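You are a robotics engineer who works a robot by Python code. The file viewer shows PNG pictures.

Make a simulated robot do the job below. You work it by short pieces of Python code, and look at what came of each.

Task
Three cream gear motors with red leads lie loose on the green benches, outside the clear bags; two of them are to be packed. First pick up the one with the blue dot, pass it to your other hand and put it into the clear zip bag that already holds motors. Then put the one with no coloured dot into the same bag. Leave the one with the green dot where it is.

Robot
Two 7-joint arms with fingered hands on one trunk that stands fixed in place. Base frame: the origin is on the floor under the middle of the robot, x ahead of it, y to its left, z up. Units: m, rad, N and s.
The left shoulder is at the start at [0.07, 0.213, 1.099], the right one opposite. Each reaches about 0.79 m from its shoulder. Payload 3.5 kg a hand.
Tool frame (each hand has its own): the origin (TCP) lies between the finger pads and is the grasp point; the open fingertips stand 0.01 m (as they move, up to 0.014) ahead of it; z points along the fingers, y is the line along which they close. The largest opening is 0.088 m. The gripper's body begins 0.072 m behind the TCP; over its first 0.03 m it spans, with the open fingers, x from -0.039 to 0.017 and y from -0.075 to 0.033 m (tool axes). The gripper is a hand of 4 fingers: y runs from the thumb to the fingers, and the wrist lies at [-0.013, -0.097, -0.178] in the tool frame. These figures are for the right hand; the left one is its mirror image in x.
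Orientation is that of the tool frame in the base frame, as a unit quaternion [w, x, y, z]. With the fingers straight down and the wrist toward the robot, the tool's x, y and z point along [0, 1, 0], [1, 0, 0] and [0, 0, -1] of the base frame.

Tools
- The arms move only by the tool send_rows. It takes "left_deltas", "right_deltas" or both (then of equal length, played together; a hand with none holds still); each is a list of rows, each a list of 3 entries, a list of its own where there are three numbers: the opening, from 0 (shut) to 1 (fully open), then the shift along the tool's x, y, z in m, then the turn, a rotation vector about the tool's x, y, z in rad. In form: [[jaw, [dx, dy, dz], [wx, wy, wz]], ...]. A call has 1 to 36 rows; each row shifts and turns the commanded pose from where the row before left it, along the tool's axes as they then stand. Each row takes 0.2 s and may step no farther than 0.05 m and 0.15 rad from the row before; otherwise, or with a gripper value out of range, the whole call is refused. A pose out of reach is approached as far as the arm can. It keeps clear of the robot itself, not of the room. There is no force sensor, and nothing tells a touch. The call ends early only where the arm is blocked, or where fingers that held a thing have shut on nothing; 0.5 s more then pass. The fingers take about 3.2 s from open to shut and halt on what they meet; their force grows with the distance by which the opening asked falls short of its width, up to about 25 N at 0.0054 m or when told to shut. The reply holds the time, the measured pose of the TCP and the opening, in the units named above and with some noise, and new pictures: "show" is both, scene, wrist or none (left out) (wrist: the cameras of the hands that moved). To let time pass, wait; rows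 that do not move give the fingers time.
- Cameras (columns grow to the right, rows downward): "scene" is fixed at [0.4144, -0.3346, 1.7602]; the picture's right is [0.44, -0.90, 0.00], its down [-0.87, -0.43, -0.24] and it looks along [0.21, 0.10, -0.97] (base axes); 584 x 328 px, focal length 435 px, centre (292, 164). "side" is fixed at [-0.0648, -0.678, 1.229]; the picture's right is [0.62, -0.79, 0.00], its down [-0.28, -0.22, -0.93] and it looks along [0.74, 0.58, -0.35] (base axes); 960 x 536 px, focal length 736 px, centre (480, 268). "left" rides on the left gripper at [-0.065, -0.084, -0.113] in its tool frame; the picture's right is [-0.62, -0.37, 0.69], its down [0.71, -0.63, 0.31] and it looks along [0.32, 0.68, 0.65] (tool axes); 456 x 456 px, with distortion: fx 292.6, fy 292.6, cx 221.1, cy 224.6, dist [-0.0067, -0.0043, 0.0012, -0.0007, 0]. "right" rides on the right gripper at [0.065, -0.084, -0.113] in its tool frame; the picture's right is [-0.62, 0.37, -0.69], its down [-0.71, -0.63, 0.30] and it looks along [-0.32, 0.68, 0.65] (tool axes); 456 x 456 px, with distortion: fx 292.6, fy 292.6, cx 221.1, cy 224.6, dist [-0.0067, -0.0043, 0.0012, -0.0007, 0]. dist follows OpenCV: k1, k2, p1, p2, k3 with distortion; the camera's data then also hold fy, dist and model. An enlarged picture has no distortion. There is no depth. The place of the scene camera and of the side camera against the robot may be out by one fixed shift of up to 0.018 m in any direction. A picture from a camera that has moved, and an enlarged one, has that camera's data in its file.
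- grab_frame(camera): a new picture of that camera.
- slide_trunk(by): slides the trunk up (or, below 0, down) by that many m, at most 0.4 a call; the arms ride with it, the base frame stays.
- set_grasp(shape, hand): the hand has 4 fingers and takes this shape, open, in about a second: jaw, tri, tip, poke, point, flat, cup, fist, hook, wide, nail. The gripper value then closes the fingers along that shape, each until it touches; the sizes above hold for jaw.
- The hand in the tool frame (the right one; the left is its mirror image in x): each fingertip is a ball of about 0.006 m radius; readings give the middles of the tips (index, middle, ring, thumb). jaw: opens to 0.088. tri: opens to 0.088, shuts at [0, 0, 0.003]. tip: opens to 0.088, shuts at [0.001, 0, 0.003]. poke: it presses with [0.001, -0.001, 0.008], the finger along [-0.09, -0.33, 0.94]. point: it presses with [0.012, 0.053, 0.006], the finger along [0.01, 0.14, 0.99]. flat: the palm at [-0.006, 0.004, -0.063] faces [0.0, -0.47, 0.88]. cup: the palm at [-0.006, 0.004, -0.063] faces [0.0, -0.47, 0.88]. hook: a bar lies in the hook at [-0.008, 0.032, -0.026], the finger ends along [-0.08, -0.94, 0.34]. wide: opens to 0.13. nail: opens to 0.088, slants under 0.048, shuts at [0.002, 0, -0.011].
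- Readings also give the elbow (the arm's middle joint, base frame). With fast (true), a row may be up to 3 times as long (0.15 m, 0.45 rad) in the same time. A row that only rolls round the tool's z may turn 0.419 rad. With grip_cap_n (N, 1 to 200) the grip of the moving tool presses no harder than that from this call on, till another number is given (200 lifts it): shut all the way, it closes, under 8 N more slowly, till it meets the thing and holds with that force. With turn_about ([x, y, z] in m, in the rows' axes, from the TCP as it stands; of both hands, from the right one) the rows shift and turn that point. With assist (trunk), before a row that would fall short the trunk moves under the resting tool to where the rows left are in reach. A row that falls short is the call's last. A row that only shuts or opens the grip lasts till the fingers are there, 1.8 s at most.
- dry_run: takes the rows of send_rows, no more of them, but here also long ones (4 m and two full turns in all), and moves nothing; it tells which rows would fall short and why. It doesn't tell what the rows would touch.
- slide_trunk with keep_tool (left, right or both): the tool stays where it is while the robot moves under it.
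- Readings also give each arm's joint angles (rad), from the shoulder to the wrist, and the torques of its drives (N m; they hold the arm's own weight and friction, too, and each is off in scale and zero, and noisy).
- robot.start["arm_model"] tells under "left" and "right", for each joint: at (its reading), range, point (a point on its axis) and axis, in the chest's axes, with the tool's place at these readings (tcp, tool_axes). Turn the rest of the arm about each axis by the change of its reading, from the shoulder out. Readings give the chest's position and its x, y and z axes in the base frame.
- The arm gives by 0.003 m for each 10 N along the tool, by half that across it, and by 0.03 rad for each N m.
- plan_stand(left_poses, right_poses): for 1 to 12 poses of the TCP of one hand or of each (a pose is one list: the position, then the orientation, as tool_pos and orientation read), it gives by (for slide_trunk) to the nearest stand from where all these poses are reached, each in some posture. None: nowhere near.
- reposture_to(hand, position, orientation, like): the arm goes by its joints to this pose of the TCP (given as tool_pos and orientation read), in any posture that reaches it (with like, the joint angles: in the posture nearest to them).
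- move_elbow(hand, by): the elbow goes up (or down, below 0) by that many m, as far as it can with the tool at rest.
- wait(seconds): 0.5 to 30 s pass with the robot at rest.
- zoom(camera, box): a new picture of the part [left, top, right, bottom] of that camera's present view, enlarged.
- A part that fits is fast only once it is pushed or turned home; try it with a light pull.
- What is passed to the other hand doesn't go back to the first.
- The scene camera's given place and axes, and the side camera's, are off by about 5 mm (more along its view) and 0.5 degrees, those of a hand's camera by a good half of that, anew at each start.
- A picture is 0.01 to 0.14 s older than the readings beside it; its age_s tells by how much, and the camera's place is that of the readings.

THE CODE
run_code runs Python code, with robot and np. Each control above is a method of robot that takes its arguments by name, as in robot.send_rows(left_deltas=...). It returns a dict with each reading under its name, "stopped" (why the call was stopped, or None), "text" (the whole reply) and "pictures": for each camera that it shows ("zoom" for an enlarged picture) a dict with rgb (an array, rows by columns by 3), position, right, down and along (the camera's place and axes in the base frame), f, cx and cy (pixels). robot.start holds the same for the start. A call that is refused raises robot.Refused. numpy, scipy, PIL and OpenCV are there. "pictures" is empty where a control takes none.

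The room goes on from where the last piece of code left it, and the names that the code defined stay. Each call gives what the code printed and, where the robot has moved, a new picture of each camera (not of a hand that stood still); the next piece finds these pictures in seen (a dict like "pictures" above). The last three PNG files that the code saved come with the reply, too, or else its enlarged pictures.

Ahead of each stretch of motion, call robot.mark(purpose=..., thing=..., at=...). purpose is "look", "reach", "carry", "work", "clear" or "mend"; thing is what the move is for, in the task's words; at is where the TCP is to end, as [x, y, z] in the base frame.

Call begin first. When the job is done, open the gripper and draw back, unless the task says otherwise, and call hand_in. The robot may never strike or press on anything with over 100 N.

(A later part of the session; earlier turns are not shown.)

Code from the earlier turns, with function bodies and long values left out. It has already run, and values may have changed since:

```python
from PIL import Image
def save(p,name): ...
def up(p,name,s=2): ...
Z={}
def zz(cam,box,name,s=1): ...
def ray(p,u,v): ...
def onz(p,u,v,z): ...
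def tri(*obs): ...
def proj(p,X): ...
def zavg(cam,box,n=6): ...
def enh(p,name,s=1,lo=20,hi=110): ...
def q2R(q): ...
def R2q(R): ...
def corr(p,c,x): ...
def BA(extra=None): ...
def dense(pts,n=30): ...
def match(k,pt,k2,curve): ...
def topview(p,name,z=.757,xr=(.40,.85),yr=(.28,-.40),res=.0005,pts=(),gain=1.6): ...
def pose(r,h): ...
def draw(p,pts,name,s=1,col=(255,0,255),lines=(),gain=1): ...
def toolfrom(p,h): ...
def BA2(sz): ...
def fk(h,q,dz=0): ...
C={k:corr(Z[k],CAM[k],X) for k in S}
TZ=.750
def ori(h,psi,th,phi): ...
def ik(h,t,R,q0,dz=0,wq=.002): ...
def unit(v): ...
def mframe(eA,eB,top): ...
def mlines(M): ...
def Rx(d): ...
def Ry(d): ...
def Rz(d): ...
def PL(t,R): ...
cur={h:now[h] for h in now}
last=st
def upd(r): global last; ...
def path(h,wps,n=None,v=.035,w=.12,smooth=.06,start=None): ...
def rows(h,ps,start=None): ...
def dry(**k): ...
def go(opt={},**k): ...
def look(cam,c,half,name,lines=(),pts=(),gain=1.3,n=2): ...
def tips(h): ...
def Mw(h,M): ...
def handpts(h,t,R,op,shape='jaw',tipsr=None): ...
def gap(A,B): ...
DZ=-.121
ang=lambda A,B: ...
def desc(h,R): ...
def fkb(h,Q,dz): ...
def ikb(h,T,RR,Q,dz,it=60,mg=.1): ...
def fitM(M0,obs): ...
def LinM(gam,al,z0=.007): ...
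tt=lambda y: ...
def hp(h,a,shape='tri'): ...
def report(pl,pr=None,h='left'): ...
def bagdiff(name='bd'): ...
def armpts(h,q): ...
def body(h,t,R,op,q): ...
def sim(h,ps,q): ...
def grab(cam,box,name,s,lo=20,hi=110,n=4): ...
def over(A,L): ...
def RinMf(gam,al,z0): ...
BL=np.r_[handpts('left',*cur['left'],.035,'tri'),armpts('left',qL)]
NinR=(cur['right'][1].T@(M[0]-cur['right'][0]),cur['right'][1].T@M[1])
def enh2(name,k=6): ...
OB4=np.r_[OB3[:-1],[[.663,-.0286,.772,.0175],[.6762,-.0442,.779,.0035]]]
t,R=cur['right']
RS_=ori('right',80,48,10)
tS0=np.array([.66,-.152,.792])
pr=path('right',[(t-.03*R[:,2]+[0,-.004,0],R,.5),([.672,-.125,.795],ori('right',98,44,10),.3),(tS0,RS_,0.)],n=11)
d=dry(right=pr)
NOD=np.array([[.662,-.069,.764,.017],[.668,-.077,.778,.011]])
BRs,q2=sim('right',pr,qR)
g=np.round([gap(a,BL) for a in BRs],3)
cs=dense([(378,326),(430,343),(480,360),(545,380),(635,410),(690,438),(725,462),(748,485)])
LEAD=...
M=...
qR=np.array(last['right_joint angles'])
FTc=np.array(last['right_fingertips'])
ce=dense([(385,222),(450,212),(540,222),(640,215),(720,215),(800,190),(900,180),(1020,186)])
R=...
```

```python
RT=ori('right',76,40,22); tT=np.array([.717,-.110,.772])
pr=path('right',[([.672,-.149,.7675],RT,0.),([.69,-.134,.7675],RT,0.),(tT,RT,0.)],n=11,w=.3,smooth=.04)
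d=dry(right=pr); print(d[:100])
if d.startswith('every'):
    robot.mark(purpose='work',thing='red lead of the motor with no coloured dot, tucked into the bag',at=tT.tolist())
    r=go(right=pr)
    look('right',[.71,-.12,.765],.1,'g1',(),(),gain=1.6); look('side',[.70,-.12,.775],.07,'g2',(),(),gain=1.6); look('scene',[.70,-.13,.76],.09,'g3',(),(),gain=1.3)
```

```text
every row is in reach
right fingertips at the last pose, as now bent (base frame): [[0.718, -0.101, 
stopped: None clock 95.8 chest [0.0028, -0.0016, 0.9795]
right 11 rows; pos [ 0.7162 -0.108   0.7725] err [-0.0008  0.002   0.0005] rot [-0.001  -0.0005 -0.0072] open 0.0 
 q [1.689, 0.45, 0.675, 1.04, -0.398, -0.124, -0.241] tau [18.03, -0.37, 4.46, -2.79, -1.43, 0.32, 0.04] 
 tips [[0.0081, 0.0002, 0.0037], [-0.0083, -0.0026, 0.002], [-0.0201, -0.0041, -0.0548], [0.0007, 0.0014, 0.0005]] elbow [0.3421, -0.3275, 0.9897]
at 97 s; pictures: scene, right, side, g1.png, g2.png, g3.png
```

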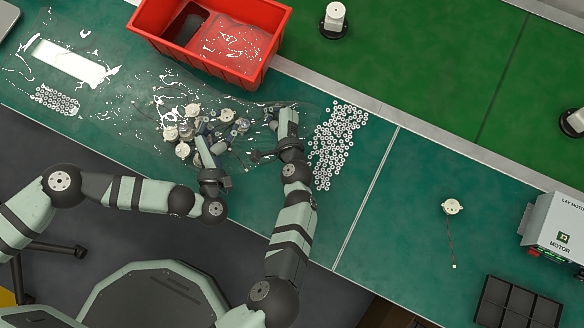

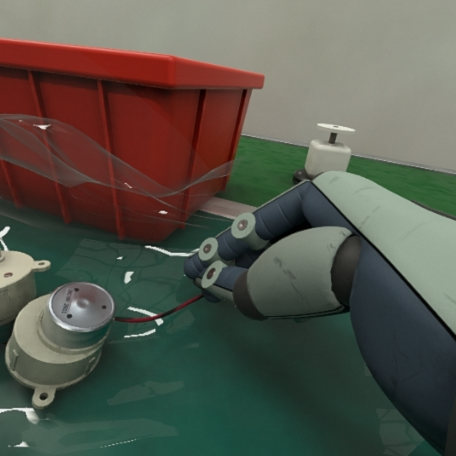

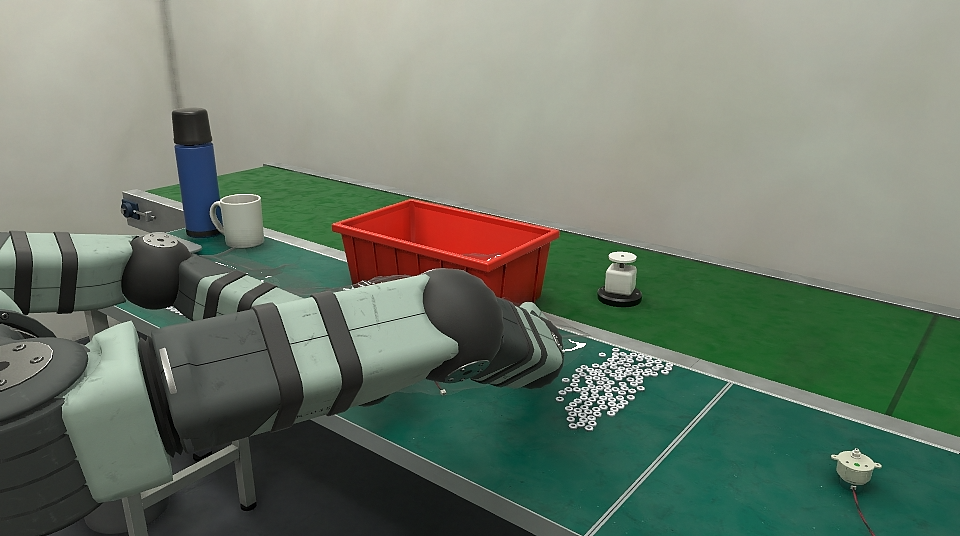

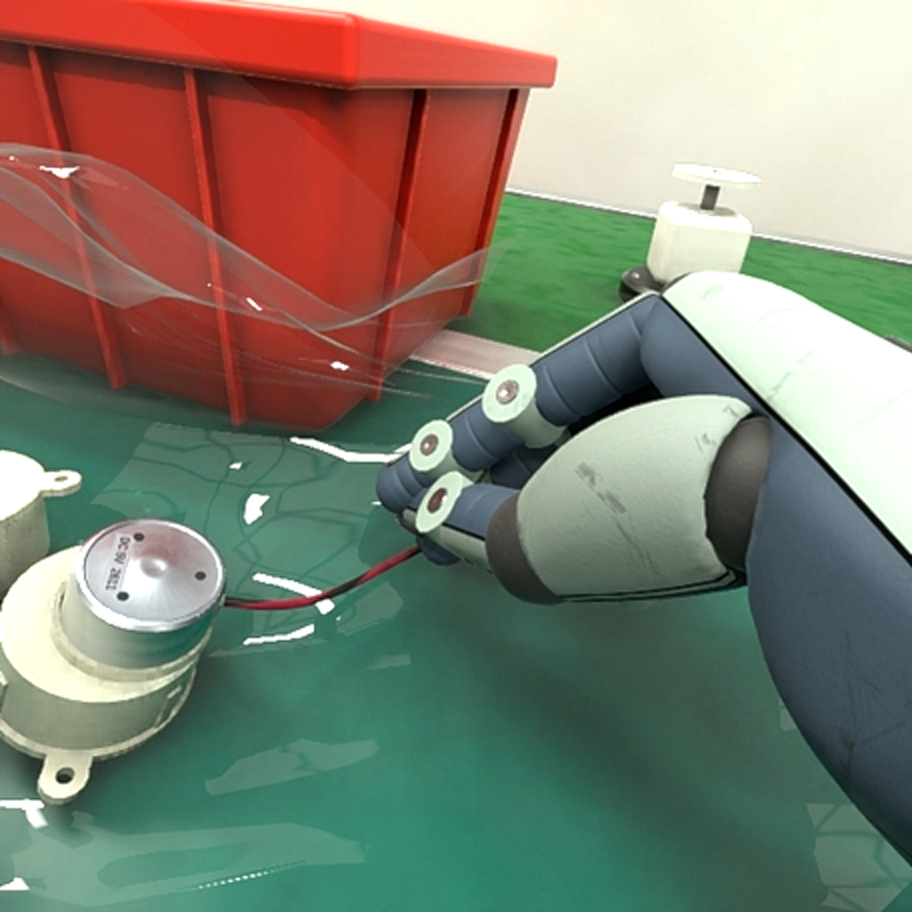

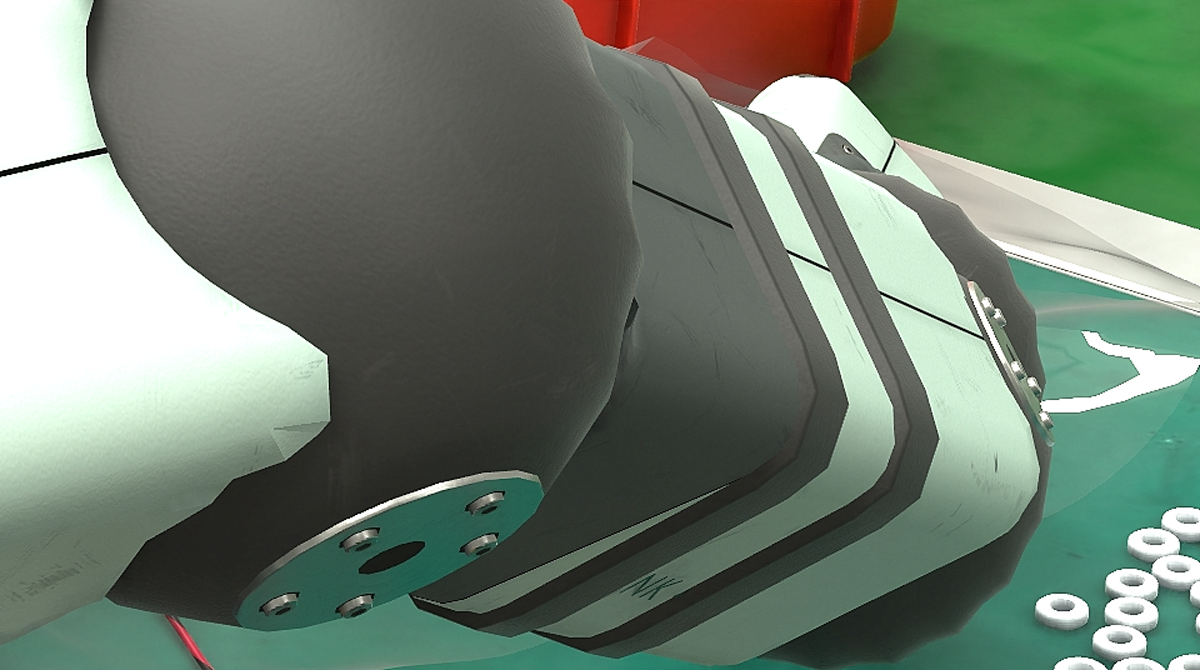

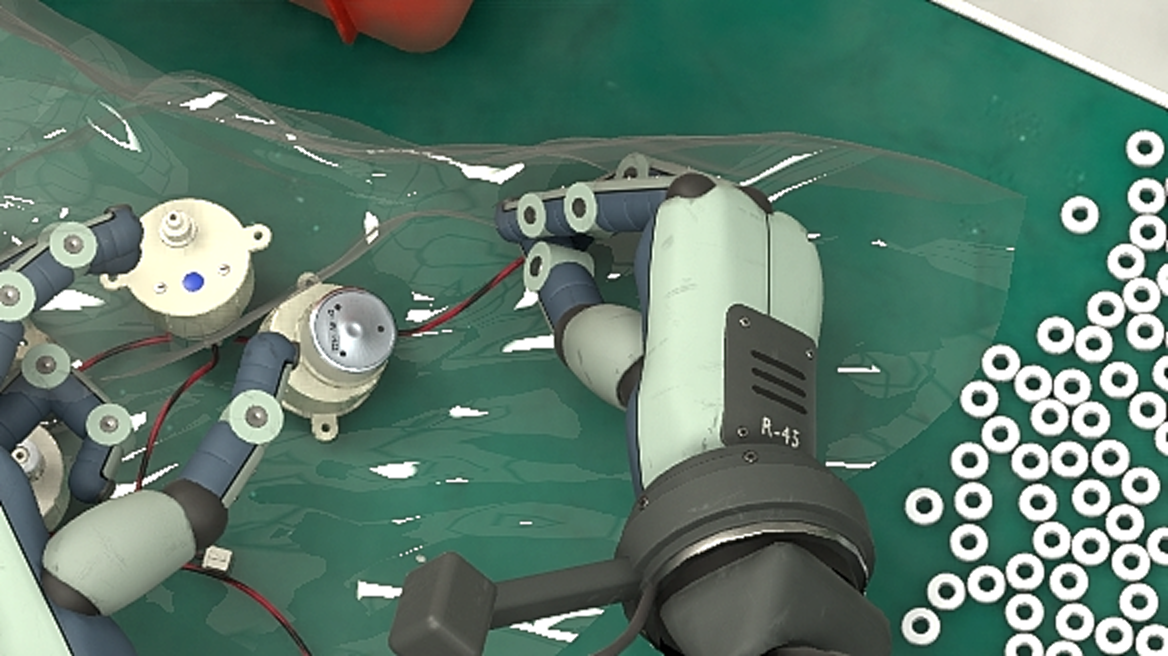

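```python
qL=np.array(last['left_joint angles']); qR=np.array(last['right_joint angles']); t,R=cur['right']
tRo=np.array([.655,-.29,.875])
pr=path('right',[(t+[-.01,-.03,.022],R,.1),(t+[-.03,-.09,.05],R,.3),(tRo,ori('right',85,42,22),.8)],n=14); pr+=[(tRo,pr[-1][1],1.)]*6
l0=(cur['left'][0],cur['left'][1],.4); tLo=np.array([.555,-.135,.825])
pl=[l0]*8+path('left',[([.61,-.09,.83],ori('left',-20,8,10),.4),(tLo,ori('left',-38,12,10),.4)],n=12)
d=dry(left=pl,right=pr); print(d[:200])
BLs,q1=sim('left',pl,qL); BRs,q2=sim('right',pr,qR); g=np.round([gap(a,b) for a,b in zip(BLs,BRs)],3); print(g,np.round([gap(a,np.r_[OB4,NOD]) for a in BLs],3),np.round([(a[:,2]-a[:,3]).min()-TZ for a in BLs],3),sep='\n')
if d.startswith('every') and g.min()>.015:
    robot.mark(purpose='clear',thing='clear zip bag with the packed motors',at=tRo.tolist())
    r=go(left=pl,right=pr)
    look('left',[.66,-.08,.775],.11,'g1',(),(),gain=1.6); look('side',[.64,-.07,.775],.09,'g2',(),(),gain=1.6); grab('scene',[150,75,330,176],'g3',2.2,20,130)
```

```text
every row is in reach
left fingertips at the last pose, as now bent (base frame): [[0.574, -0.122, 0.835], [0.572, -0.118, 0.822], [0.515, -0.106, 0.814], [0.542, -0.155, 0.82]]
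right fingertips at th
[0.046 0.044 0.046 0.051 0.059 0.069 0.081 0.096 0.112 0.129 0.146 0.154
 0.163 0.167 0.162 0.157 0.154 0.151 0.149 0.148]
[0.018 0.018 0.018 0.018 0.018 0.018 0.018 0.018 0.018 0.018 0.018 0.019
 0.019 0.021 0.024 0.027 0.032 0.036 0.041 0.044]
[0.033 0.033 0.033 0.033 0.033 0.033 0.033 0.033 0.033 0.032 0.032 0.031
 0.031 0.032 0.033 0.034 0.035 0.037 0.038 0.038]
stopped: None clock 103.1 chest [0.0036, -0.0026, 0.9793]
left 20 rows; pos [ 0.5565 -0.1351  0.825 ] err [ 0.0015 -0.0001  0.    ] rot [-0.     -0.0048 -0.0018] open 0.0355 
 q [1.497, -0.033, 1.22, 1.642, 0.178, 1.653, 0.264] tau [13.92, -0.67, 5.94, 0.29, -0.56, 0.3, 0.04] 
 tips [[-0.0073, 0.022, 0.0042], [0.0069, 0.0227, 0.0026], [0.0213, -0.0053, -0.0466], [-0.0003, -0.0253, 0.0014]] elbow [0.3639, 0.1751, 0.9484]
right 20 rows; pos [ 0.6566 -0.2915  0.8729] err [ 0.0016 -0.0015 -0.0021] rot [ 0.0027 -0.0007  0.    ] open 0.0867 
 q [1.937, 0.831, 0.592, 1.009, -0.489, -0.724, -0.298] tau [15.32, -3.9, 4.88, -2.67, -1.19, 0.3, 0.08] 
 tips [[0.0067, 0.0478, 0.003], [-0.0065, 0.0504, 0.0045], [-0.021, -0.0061, -0.0471], [0.0004, -0.0506, 0.0007]] elbow [0.2773, -0.4227, 1.0312]
at 104 s; pictures: scene, right, left, side, g1.png, g2.png, g3.png
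```

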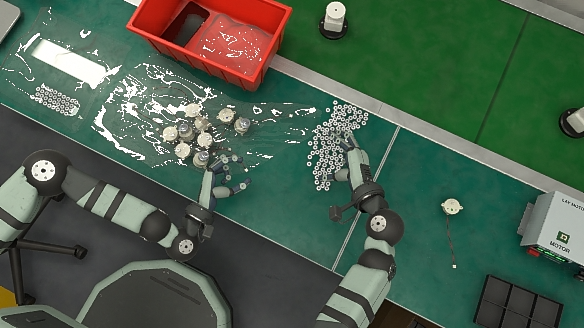

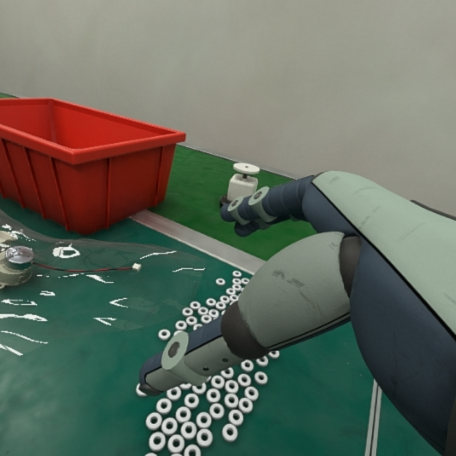

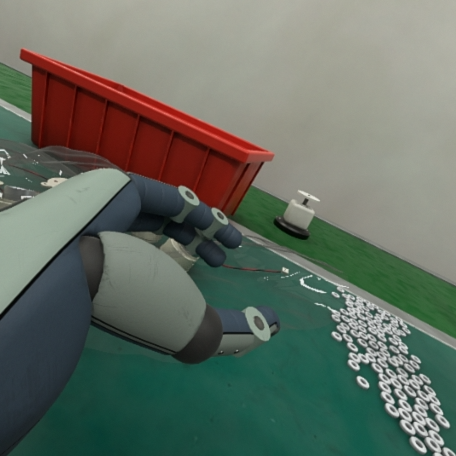

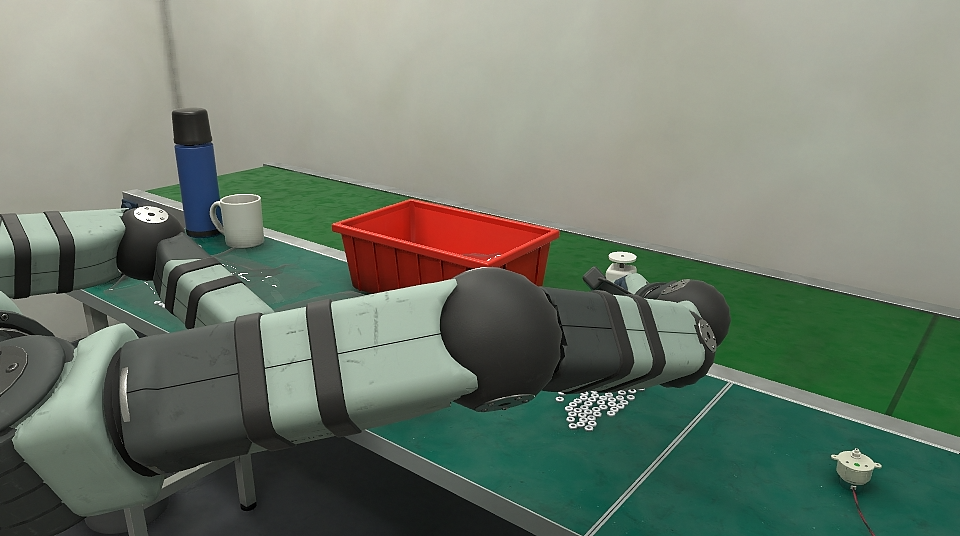

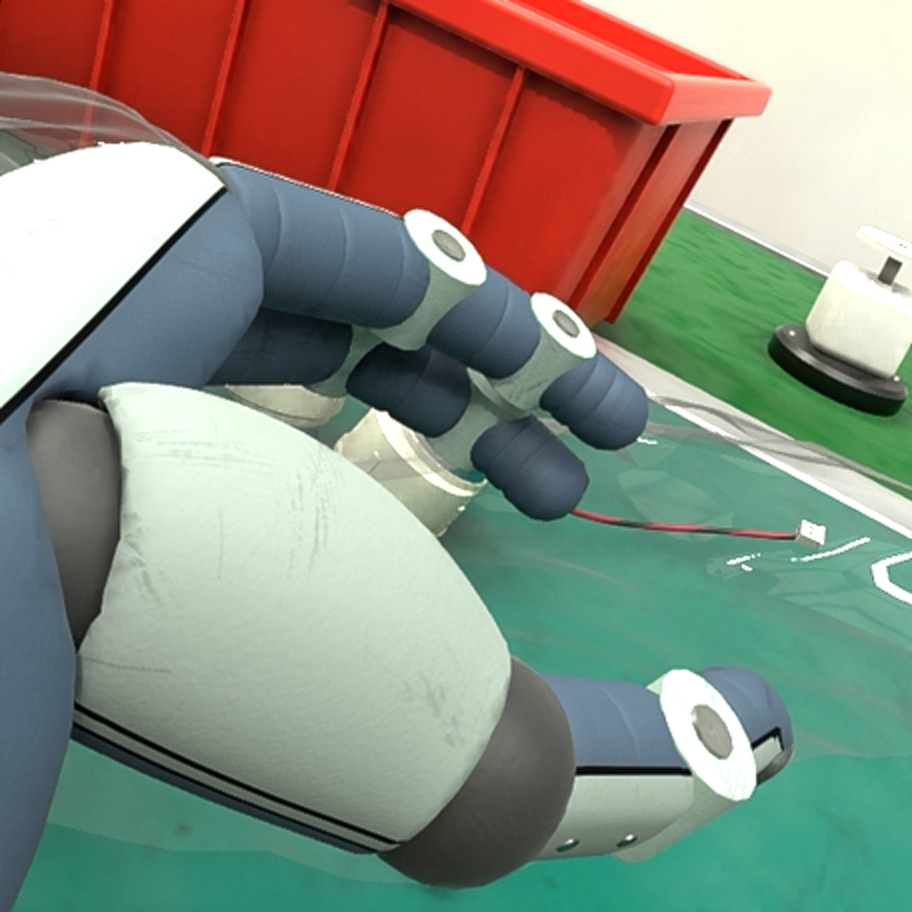

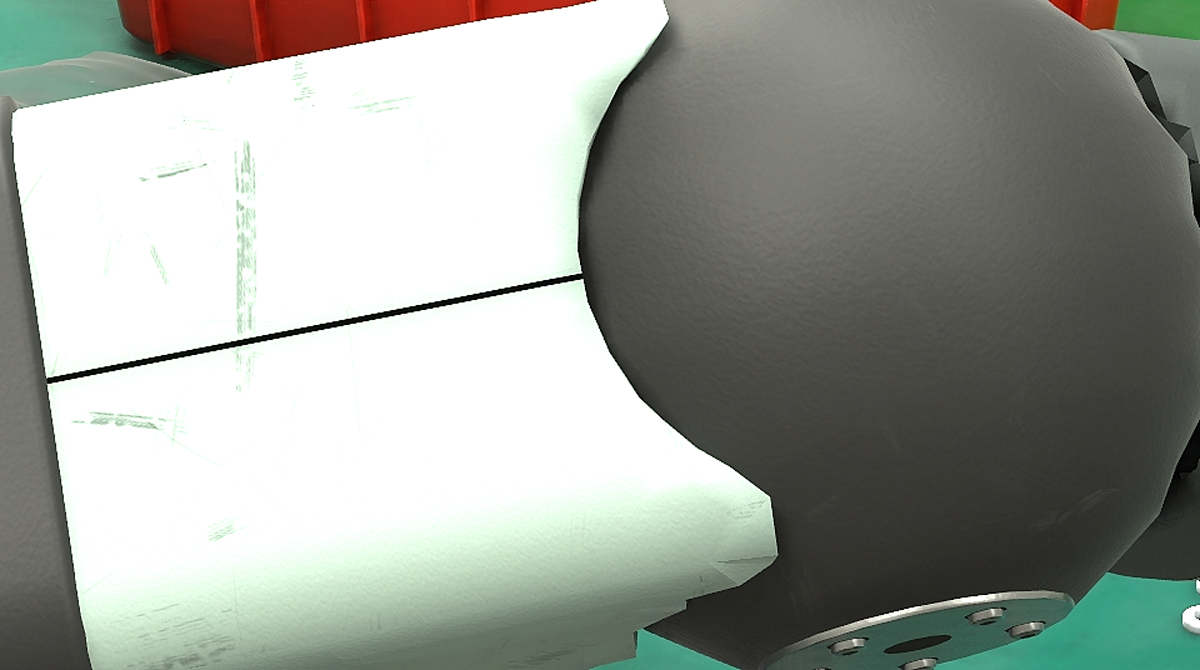

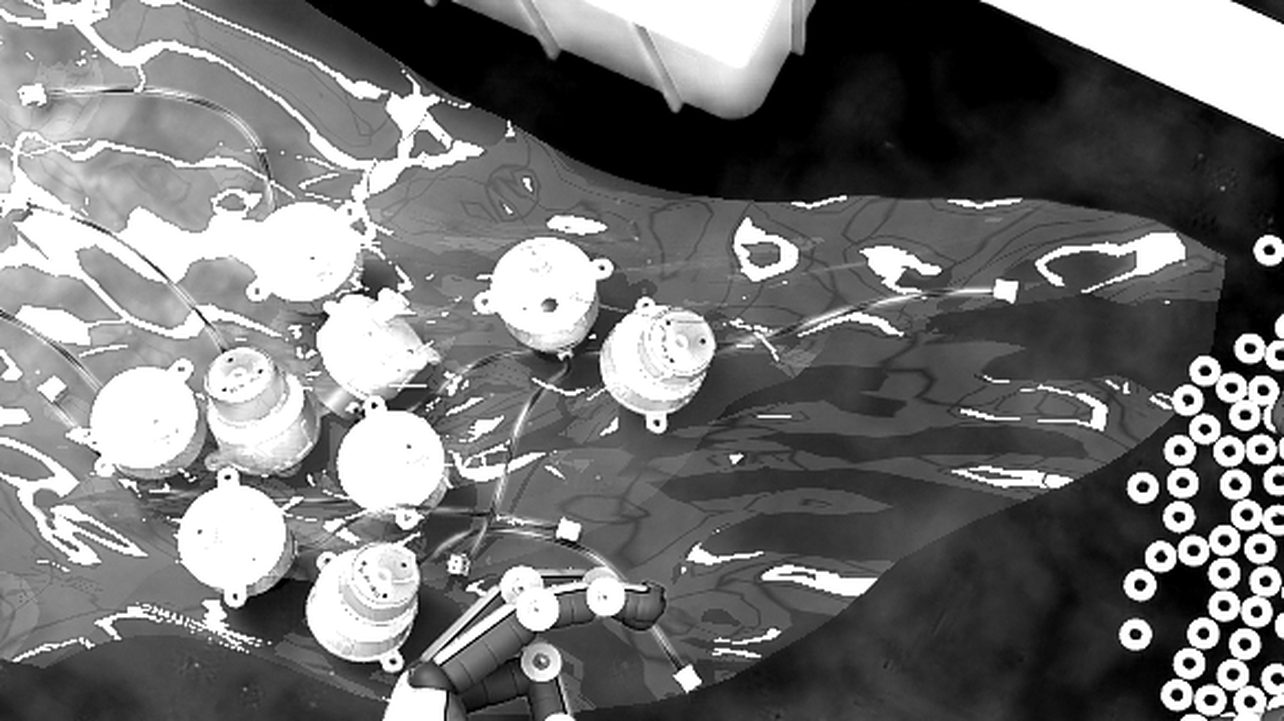

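```python
grab('right',[0,170,200,370],'e1',2.2); enh2('e1',3)
grab('scene',[195,90,325,163],'e3',2.2); enh2('e3',3)
a=Z['s2']['rgb']; b=zavg('scene',[135,115,245,177],4)['rgb']; a2=Z['s1']['rgb']; b2=zavg('scene',[130,70,330,182],4)['rgb']
Image.fromarray(np.vstack([np.hstack([a,b]),np.hstack([a2,b2])])).resize((1635,918),Image.LANCZOS).save('cmp.png')
```

```text
at 104 s; pictures: e1.png, e3.png, cmp.png
```

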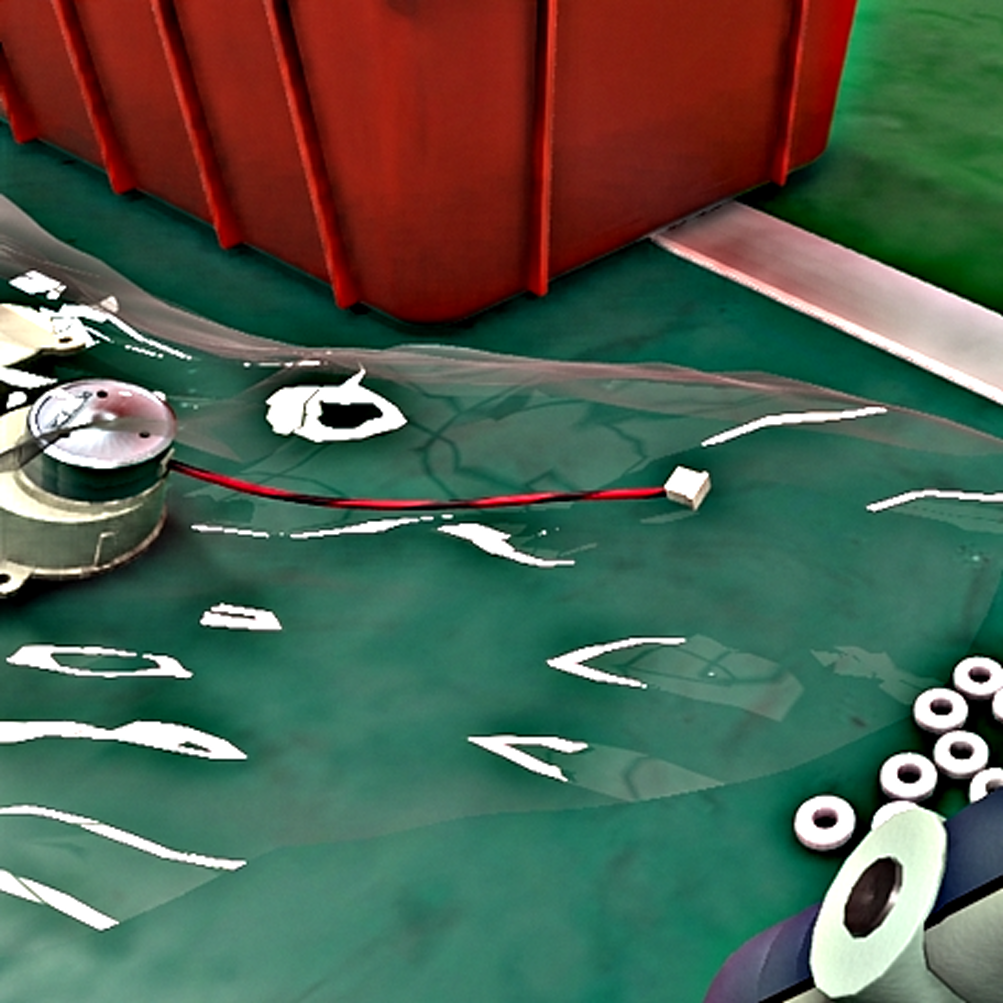

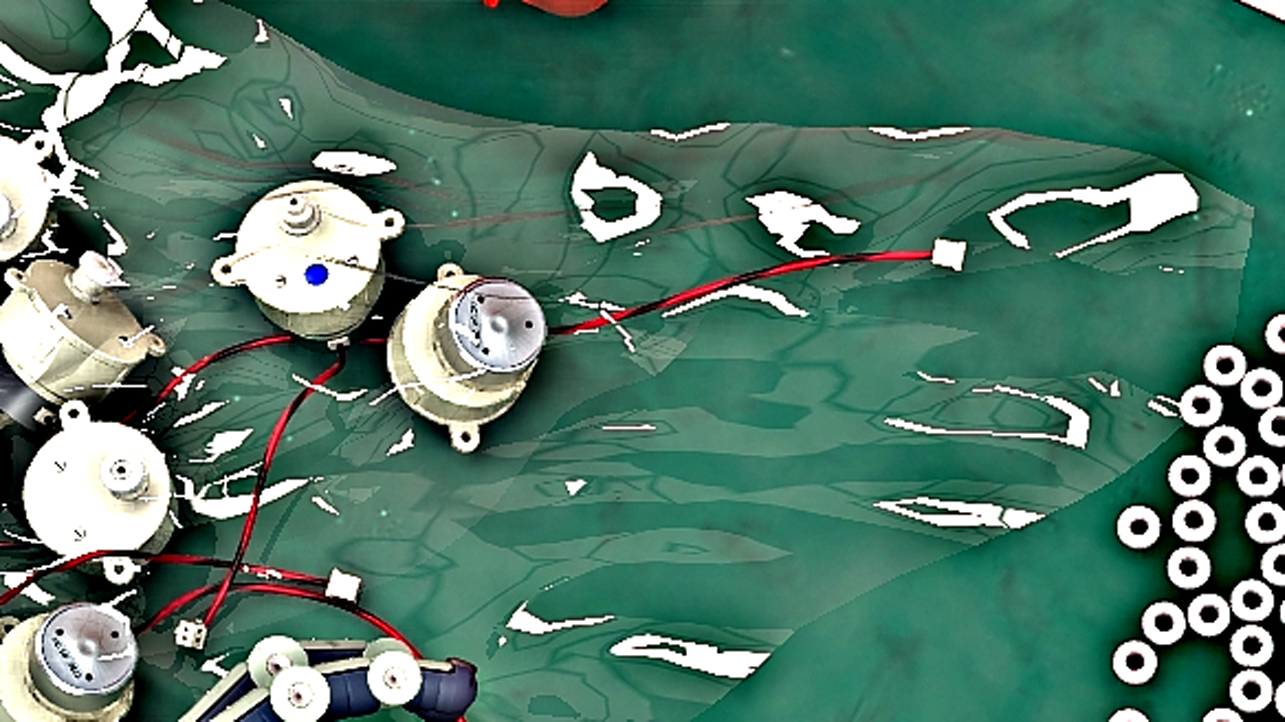

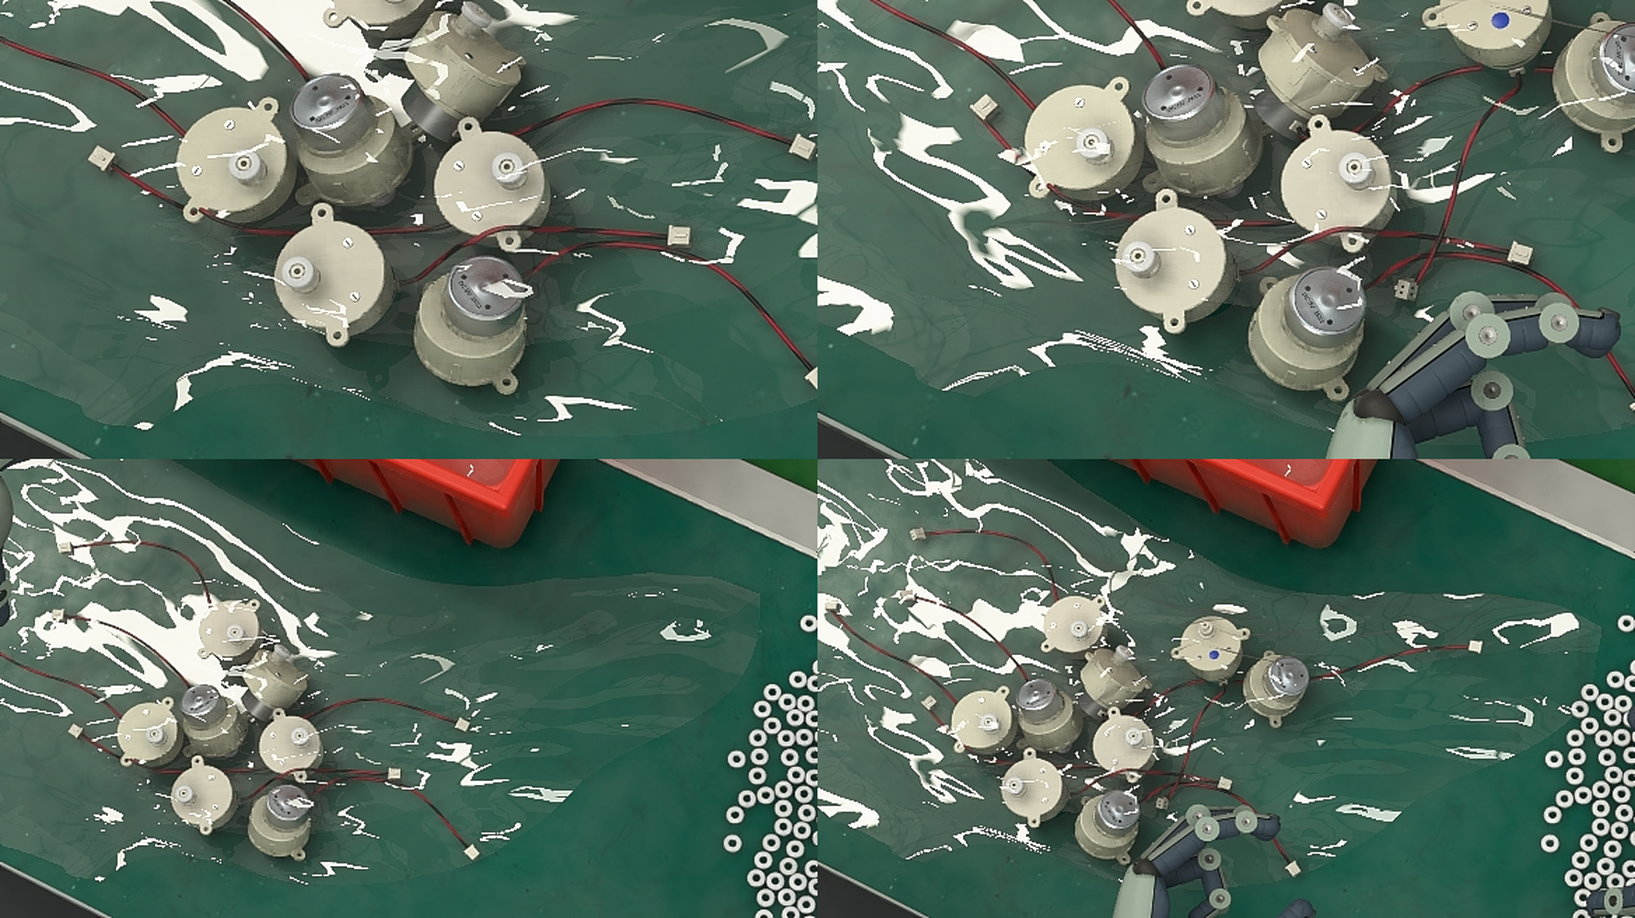

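```python
grab('right',[0,215,110,325],'e1',2.2,20,120,8)
grab('scene',[215,105,285,145],'e3',2.2,20,110,8)
grab('left',[190,200,330,340],'e2',2.2,20,120,8)
```

```text
at 104 s; pictures: e1.png, e3.png, e2.png
```

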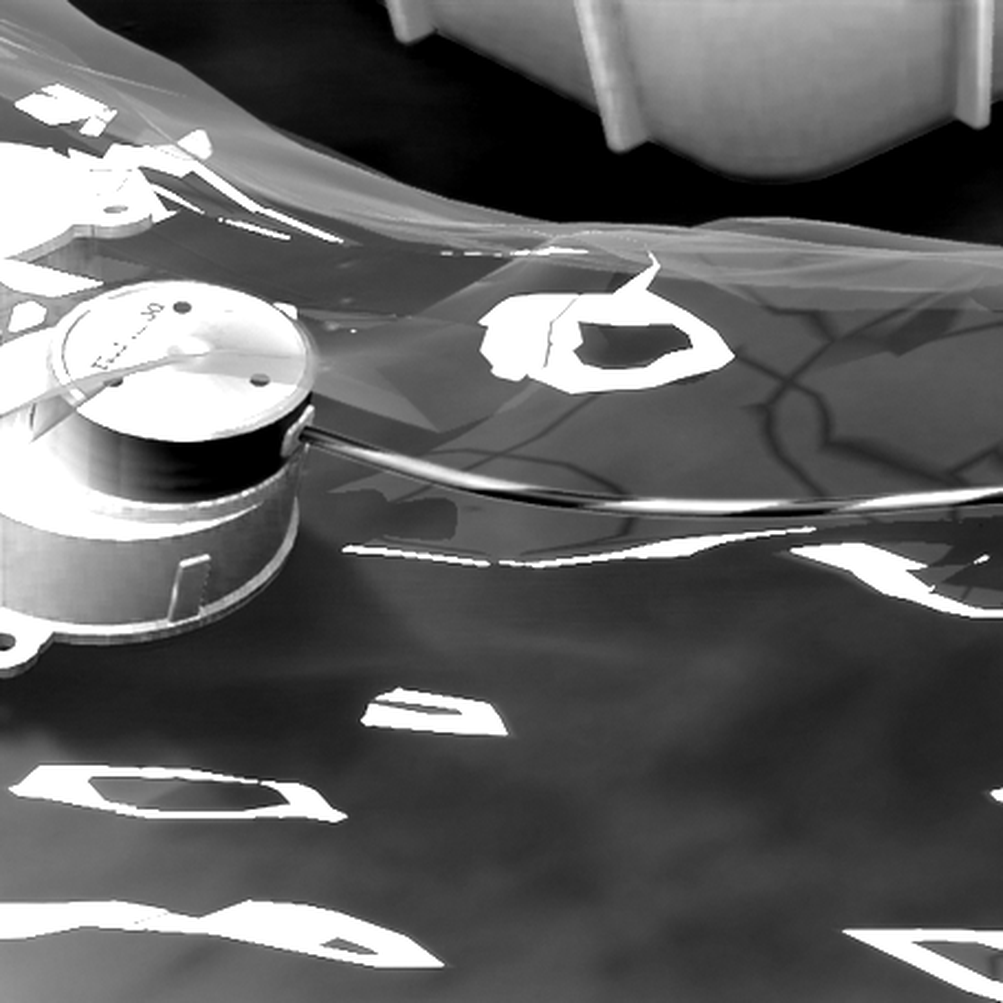

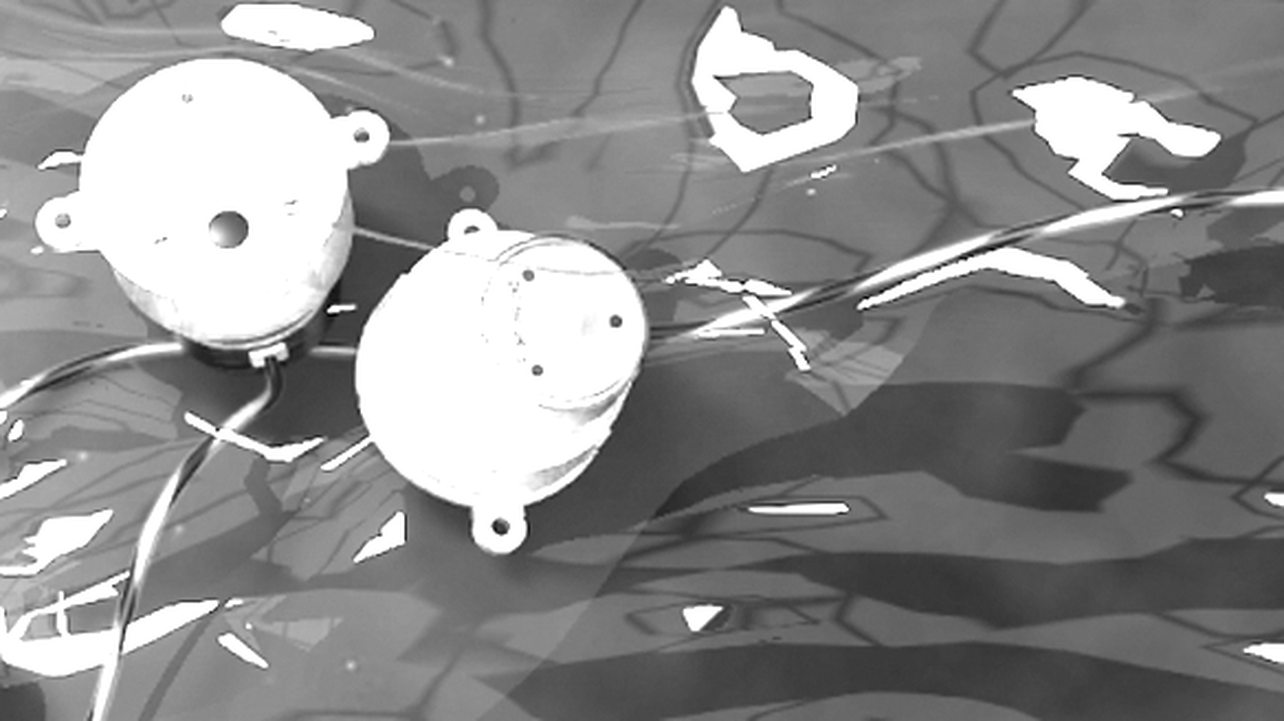

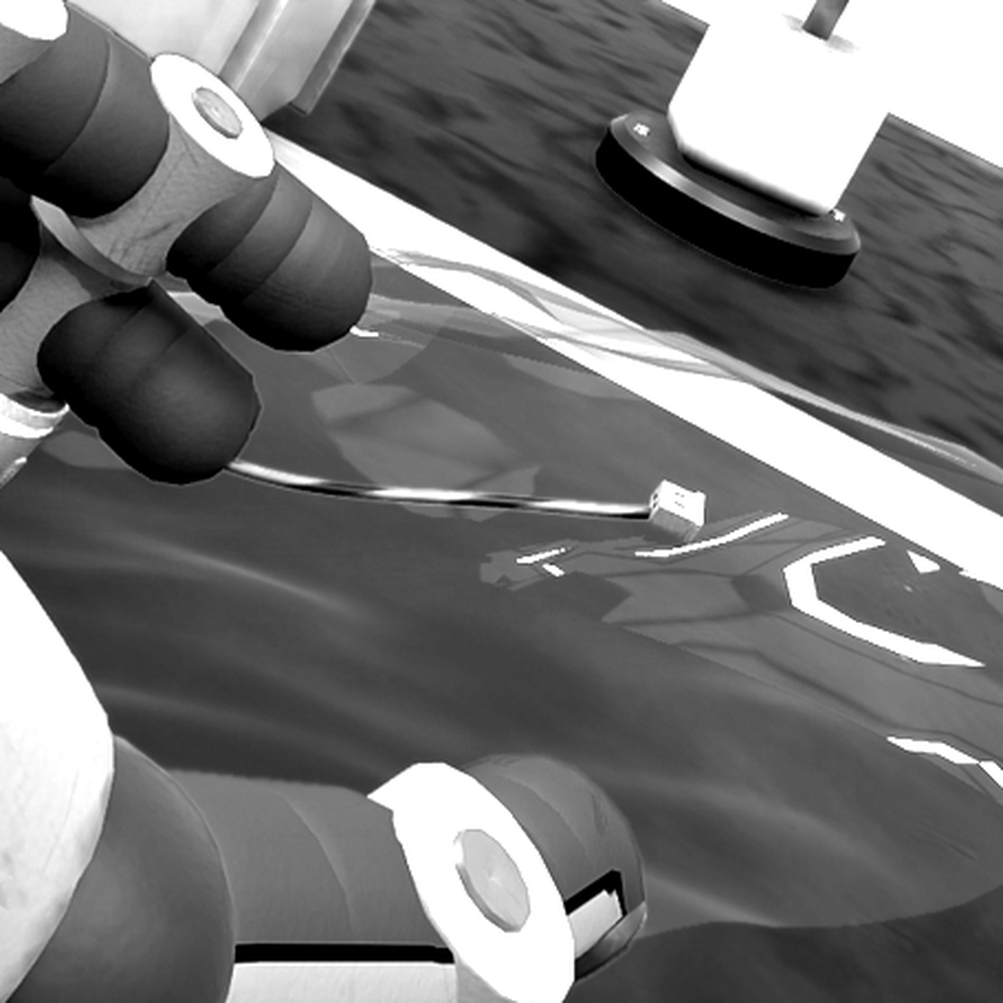

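```python
print('kink',tri((C['e3'],845/2.2,413/2.2),(C['e1'],440/2.2,432/2.2)))
c1=dense([(30,440),(90,395),(160,365),(240,368),(330,392),(440,432),(560,400),(750,360),(950,310)])
LP=[match('e3',pt,'e1',c1) for pt in [(560,640),(600,590),(690,480),(760,440),(845,413),(900,360),(935,295)]]
for x in LP: print(x[:2])
ea=tri((C['e3'],500/2.2,526/2.2),(C['e1'],5/2.2,641/2.2))[0]; eb=onz(C['e3'],471/2.2,231/2.2,.762); top=tri((C['e3'],560/2.2,322/2.2),(C['e1'],185/2.2,355/2.2))[0]
print('motor base',(ea+eb)/2,'top',top,'blue',onz(C['e3'],212/2.2,177/2.2,.78))
```

```text
kink (array([ 0.6714, -0.1186,  0.7898]), [0.0008, 0.0008])
(array([ 0.634 , -0.1032,  0.7974]), 0.0089)
(array([ 0.6382, -0.1038,  0.7976]), 0.0048)
(array([ 0.6506, -0.1073,  0.8022]), 0.0)
(array([ 0.6597, -0.1125,  0.8006]), 0.0)
(array([ 0.6701, -0.1188,  0.792 ]), 0.0)
(array([ 0.6802, -0.1214,  0.7899]), 0.0)
(array([ 0.6912, -0.1208,  0.7866]), 0.0001)
motor base [ 0.6621 -0.0659  0.759 ] top [ 0.6681 -0.0772  0.7817] blue [ 0.6652 -0.0257  0.78  ]
at 104 s; pictures: none, as the robot has not moved
```

```python
qL=np.array(last['left_joint angles']); qR=np.array(last['right_joint angles'])
tLf=np.array([.52,-.10,.95]); tRf=np.array([.59,-.35,.96])
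pl=path('left',[(cur['left'][0]+[-.015,0,.04],ori('left',-42,14,10),.55),(tLf,ori('left',-50,20,10),1.)],n=10); pr=path('right',[(tRf,ori('right',75,55,22),1.)],n=10)
d=dry(left=pl,right=pr); print(d[:100])
BLs,q1=sim('left',pl,qL); BRs,q2=sim('right',pr,qR); g=np.round([gap(a,b) for a,b in zip(BLs,BRs)],3); print(g)
if d.startswith('every') and g.min()>.03:
    robot.mark(purpose='clear',thing='clear zip bag with the packed motors',at=tLf.tolist())
    r=go(left=pl,right=pr)
    a=robot.start['pictures']['scene']['rgb'].astype(float); b=robot.grab_frame(camera='scene')['pictures']['scene']['rgb'].astype(float)
    Image.fromarray(np.clip(np.abs(a-b).max(2)*3,0,255).astype(np.uint8)).resize((1168,656)).save('diff.png')
    look('scene',[.64,-.07,.77],.13,'g3',(),(),gain=1.3); look('side',[.63,-.06,.775],.09,'g2',(),(),gain=1.5)
```

```text
every row is in reach
left fingertips at the last pose, as now bent (base frame): [[0.541, -0.092, 0
[0.15  0.153 0.157 0.164 0.172 0.181 0.19  0.2   0.209 0.214]
stopped: None clock 106.0 chest [0.0031, -0.0021, 0.9789]
left 10 rows; pos [ 0.5197 -0.0993  0.9515] err [-0.0003  0.0007  0.0015] rot [ 0.0024  0.0065 -0.0014] open 0.0857 
 q [1.164, 0.195, 2.053, 2.054, 0.421, 1.58, -0.456] tau [13.23, -1.48, 5.37, 1.67, -0.81, 0.05, 0.06] 
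 tips [[-0.0075, 0.0488, 0.0026], [0.0071, 0.0486, 0.0042], [0.0213, -0.0053, -0.0466], [-0.0004, -0.0502, 0.0012]] elbow [0.3467, 0.2477, 0.8728]
right 10 rows; pos [ 0.5887 -0.3498  0.9604] err [-0.0013  0.0002  0.0004] rot [ 0.0012 -0.0026  0.0034] open 0.0867 
 q [2.698, 0.857, 0.079, 1.443, -0.141, -0.618, -0.403] tau [10.89, -9.92, 5.24, -3.51, -1.14, 0.19, 0.07] 
 tips [[0.0067, 0.0478, 0.003], [-0.0065, 0.0504, 0.0045], [-0.021, -0.0061, -0.0471], [0.0004, -0.0506, 0.0007]] elbow [0.1785, -0.4365, 1.1403]
at 106 s; pictures: scene, right, left, side, diff.png, g3.png, g2.png
```

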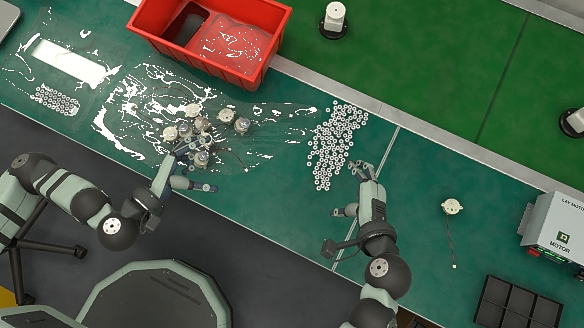

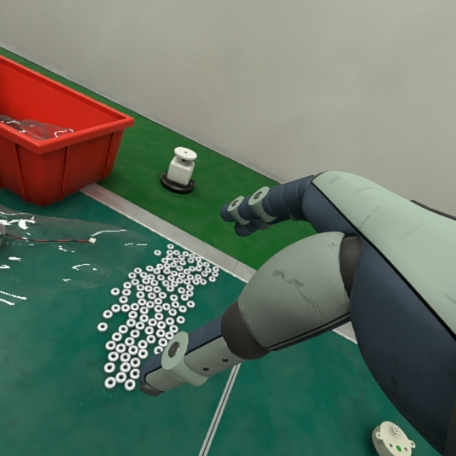

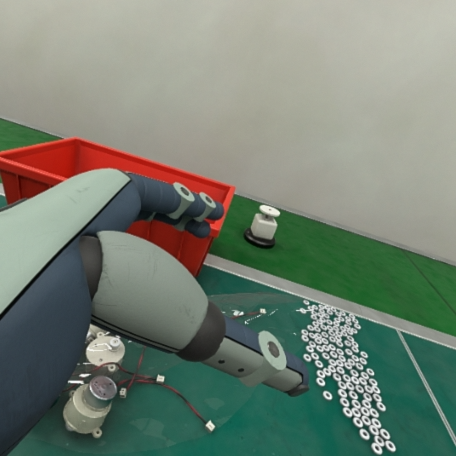

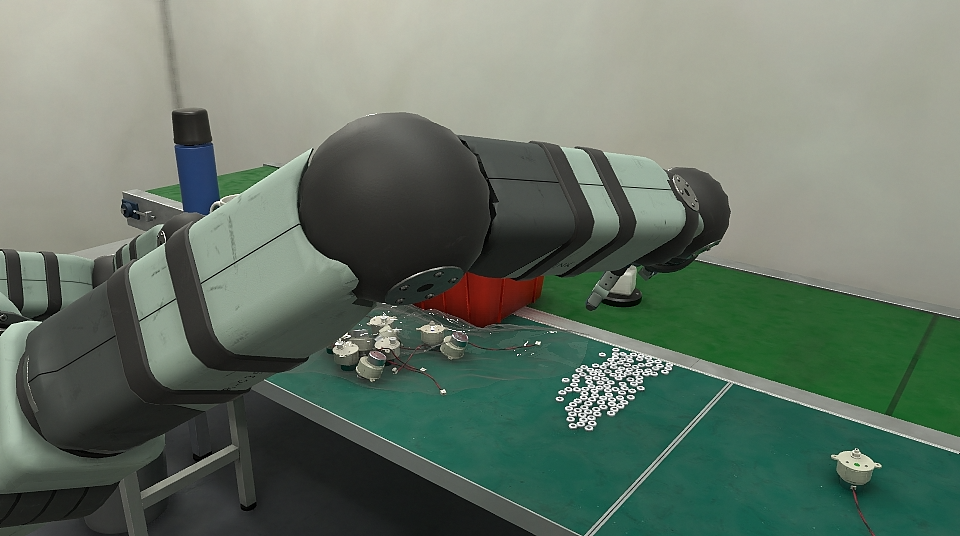

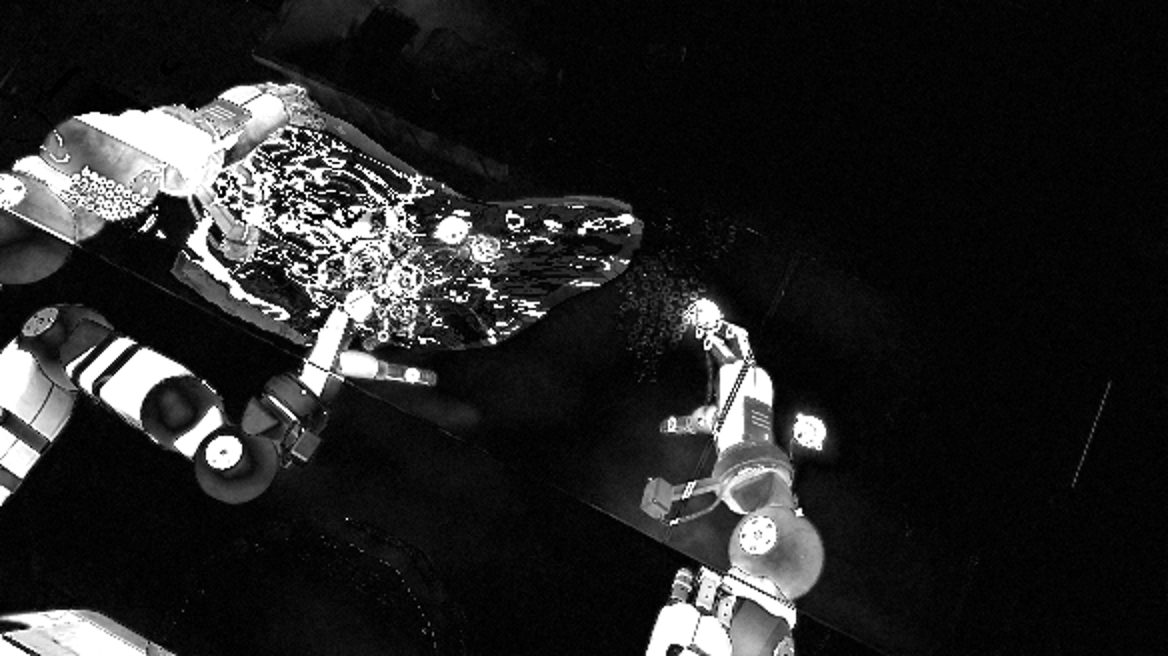

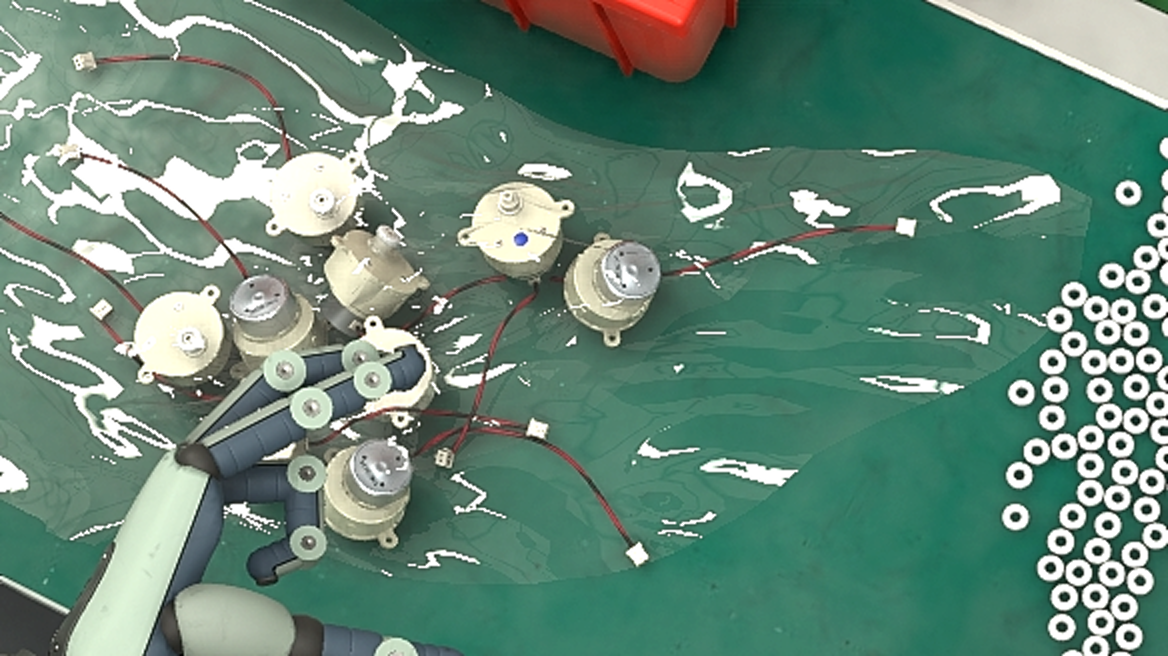

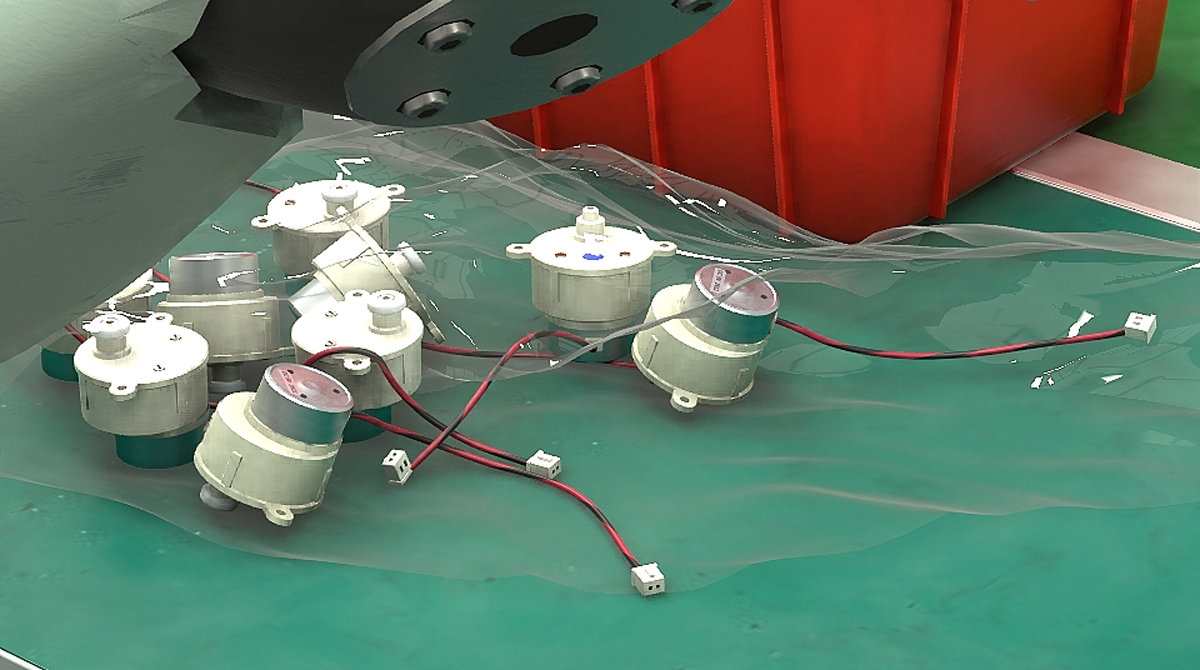

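Request:
hand_in()

```text
Handed in.
```

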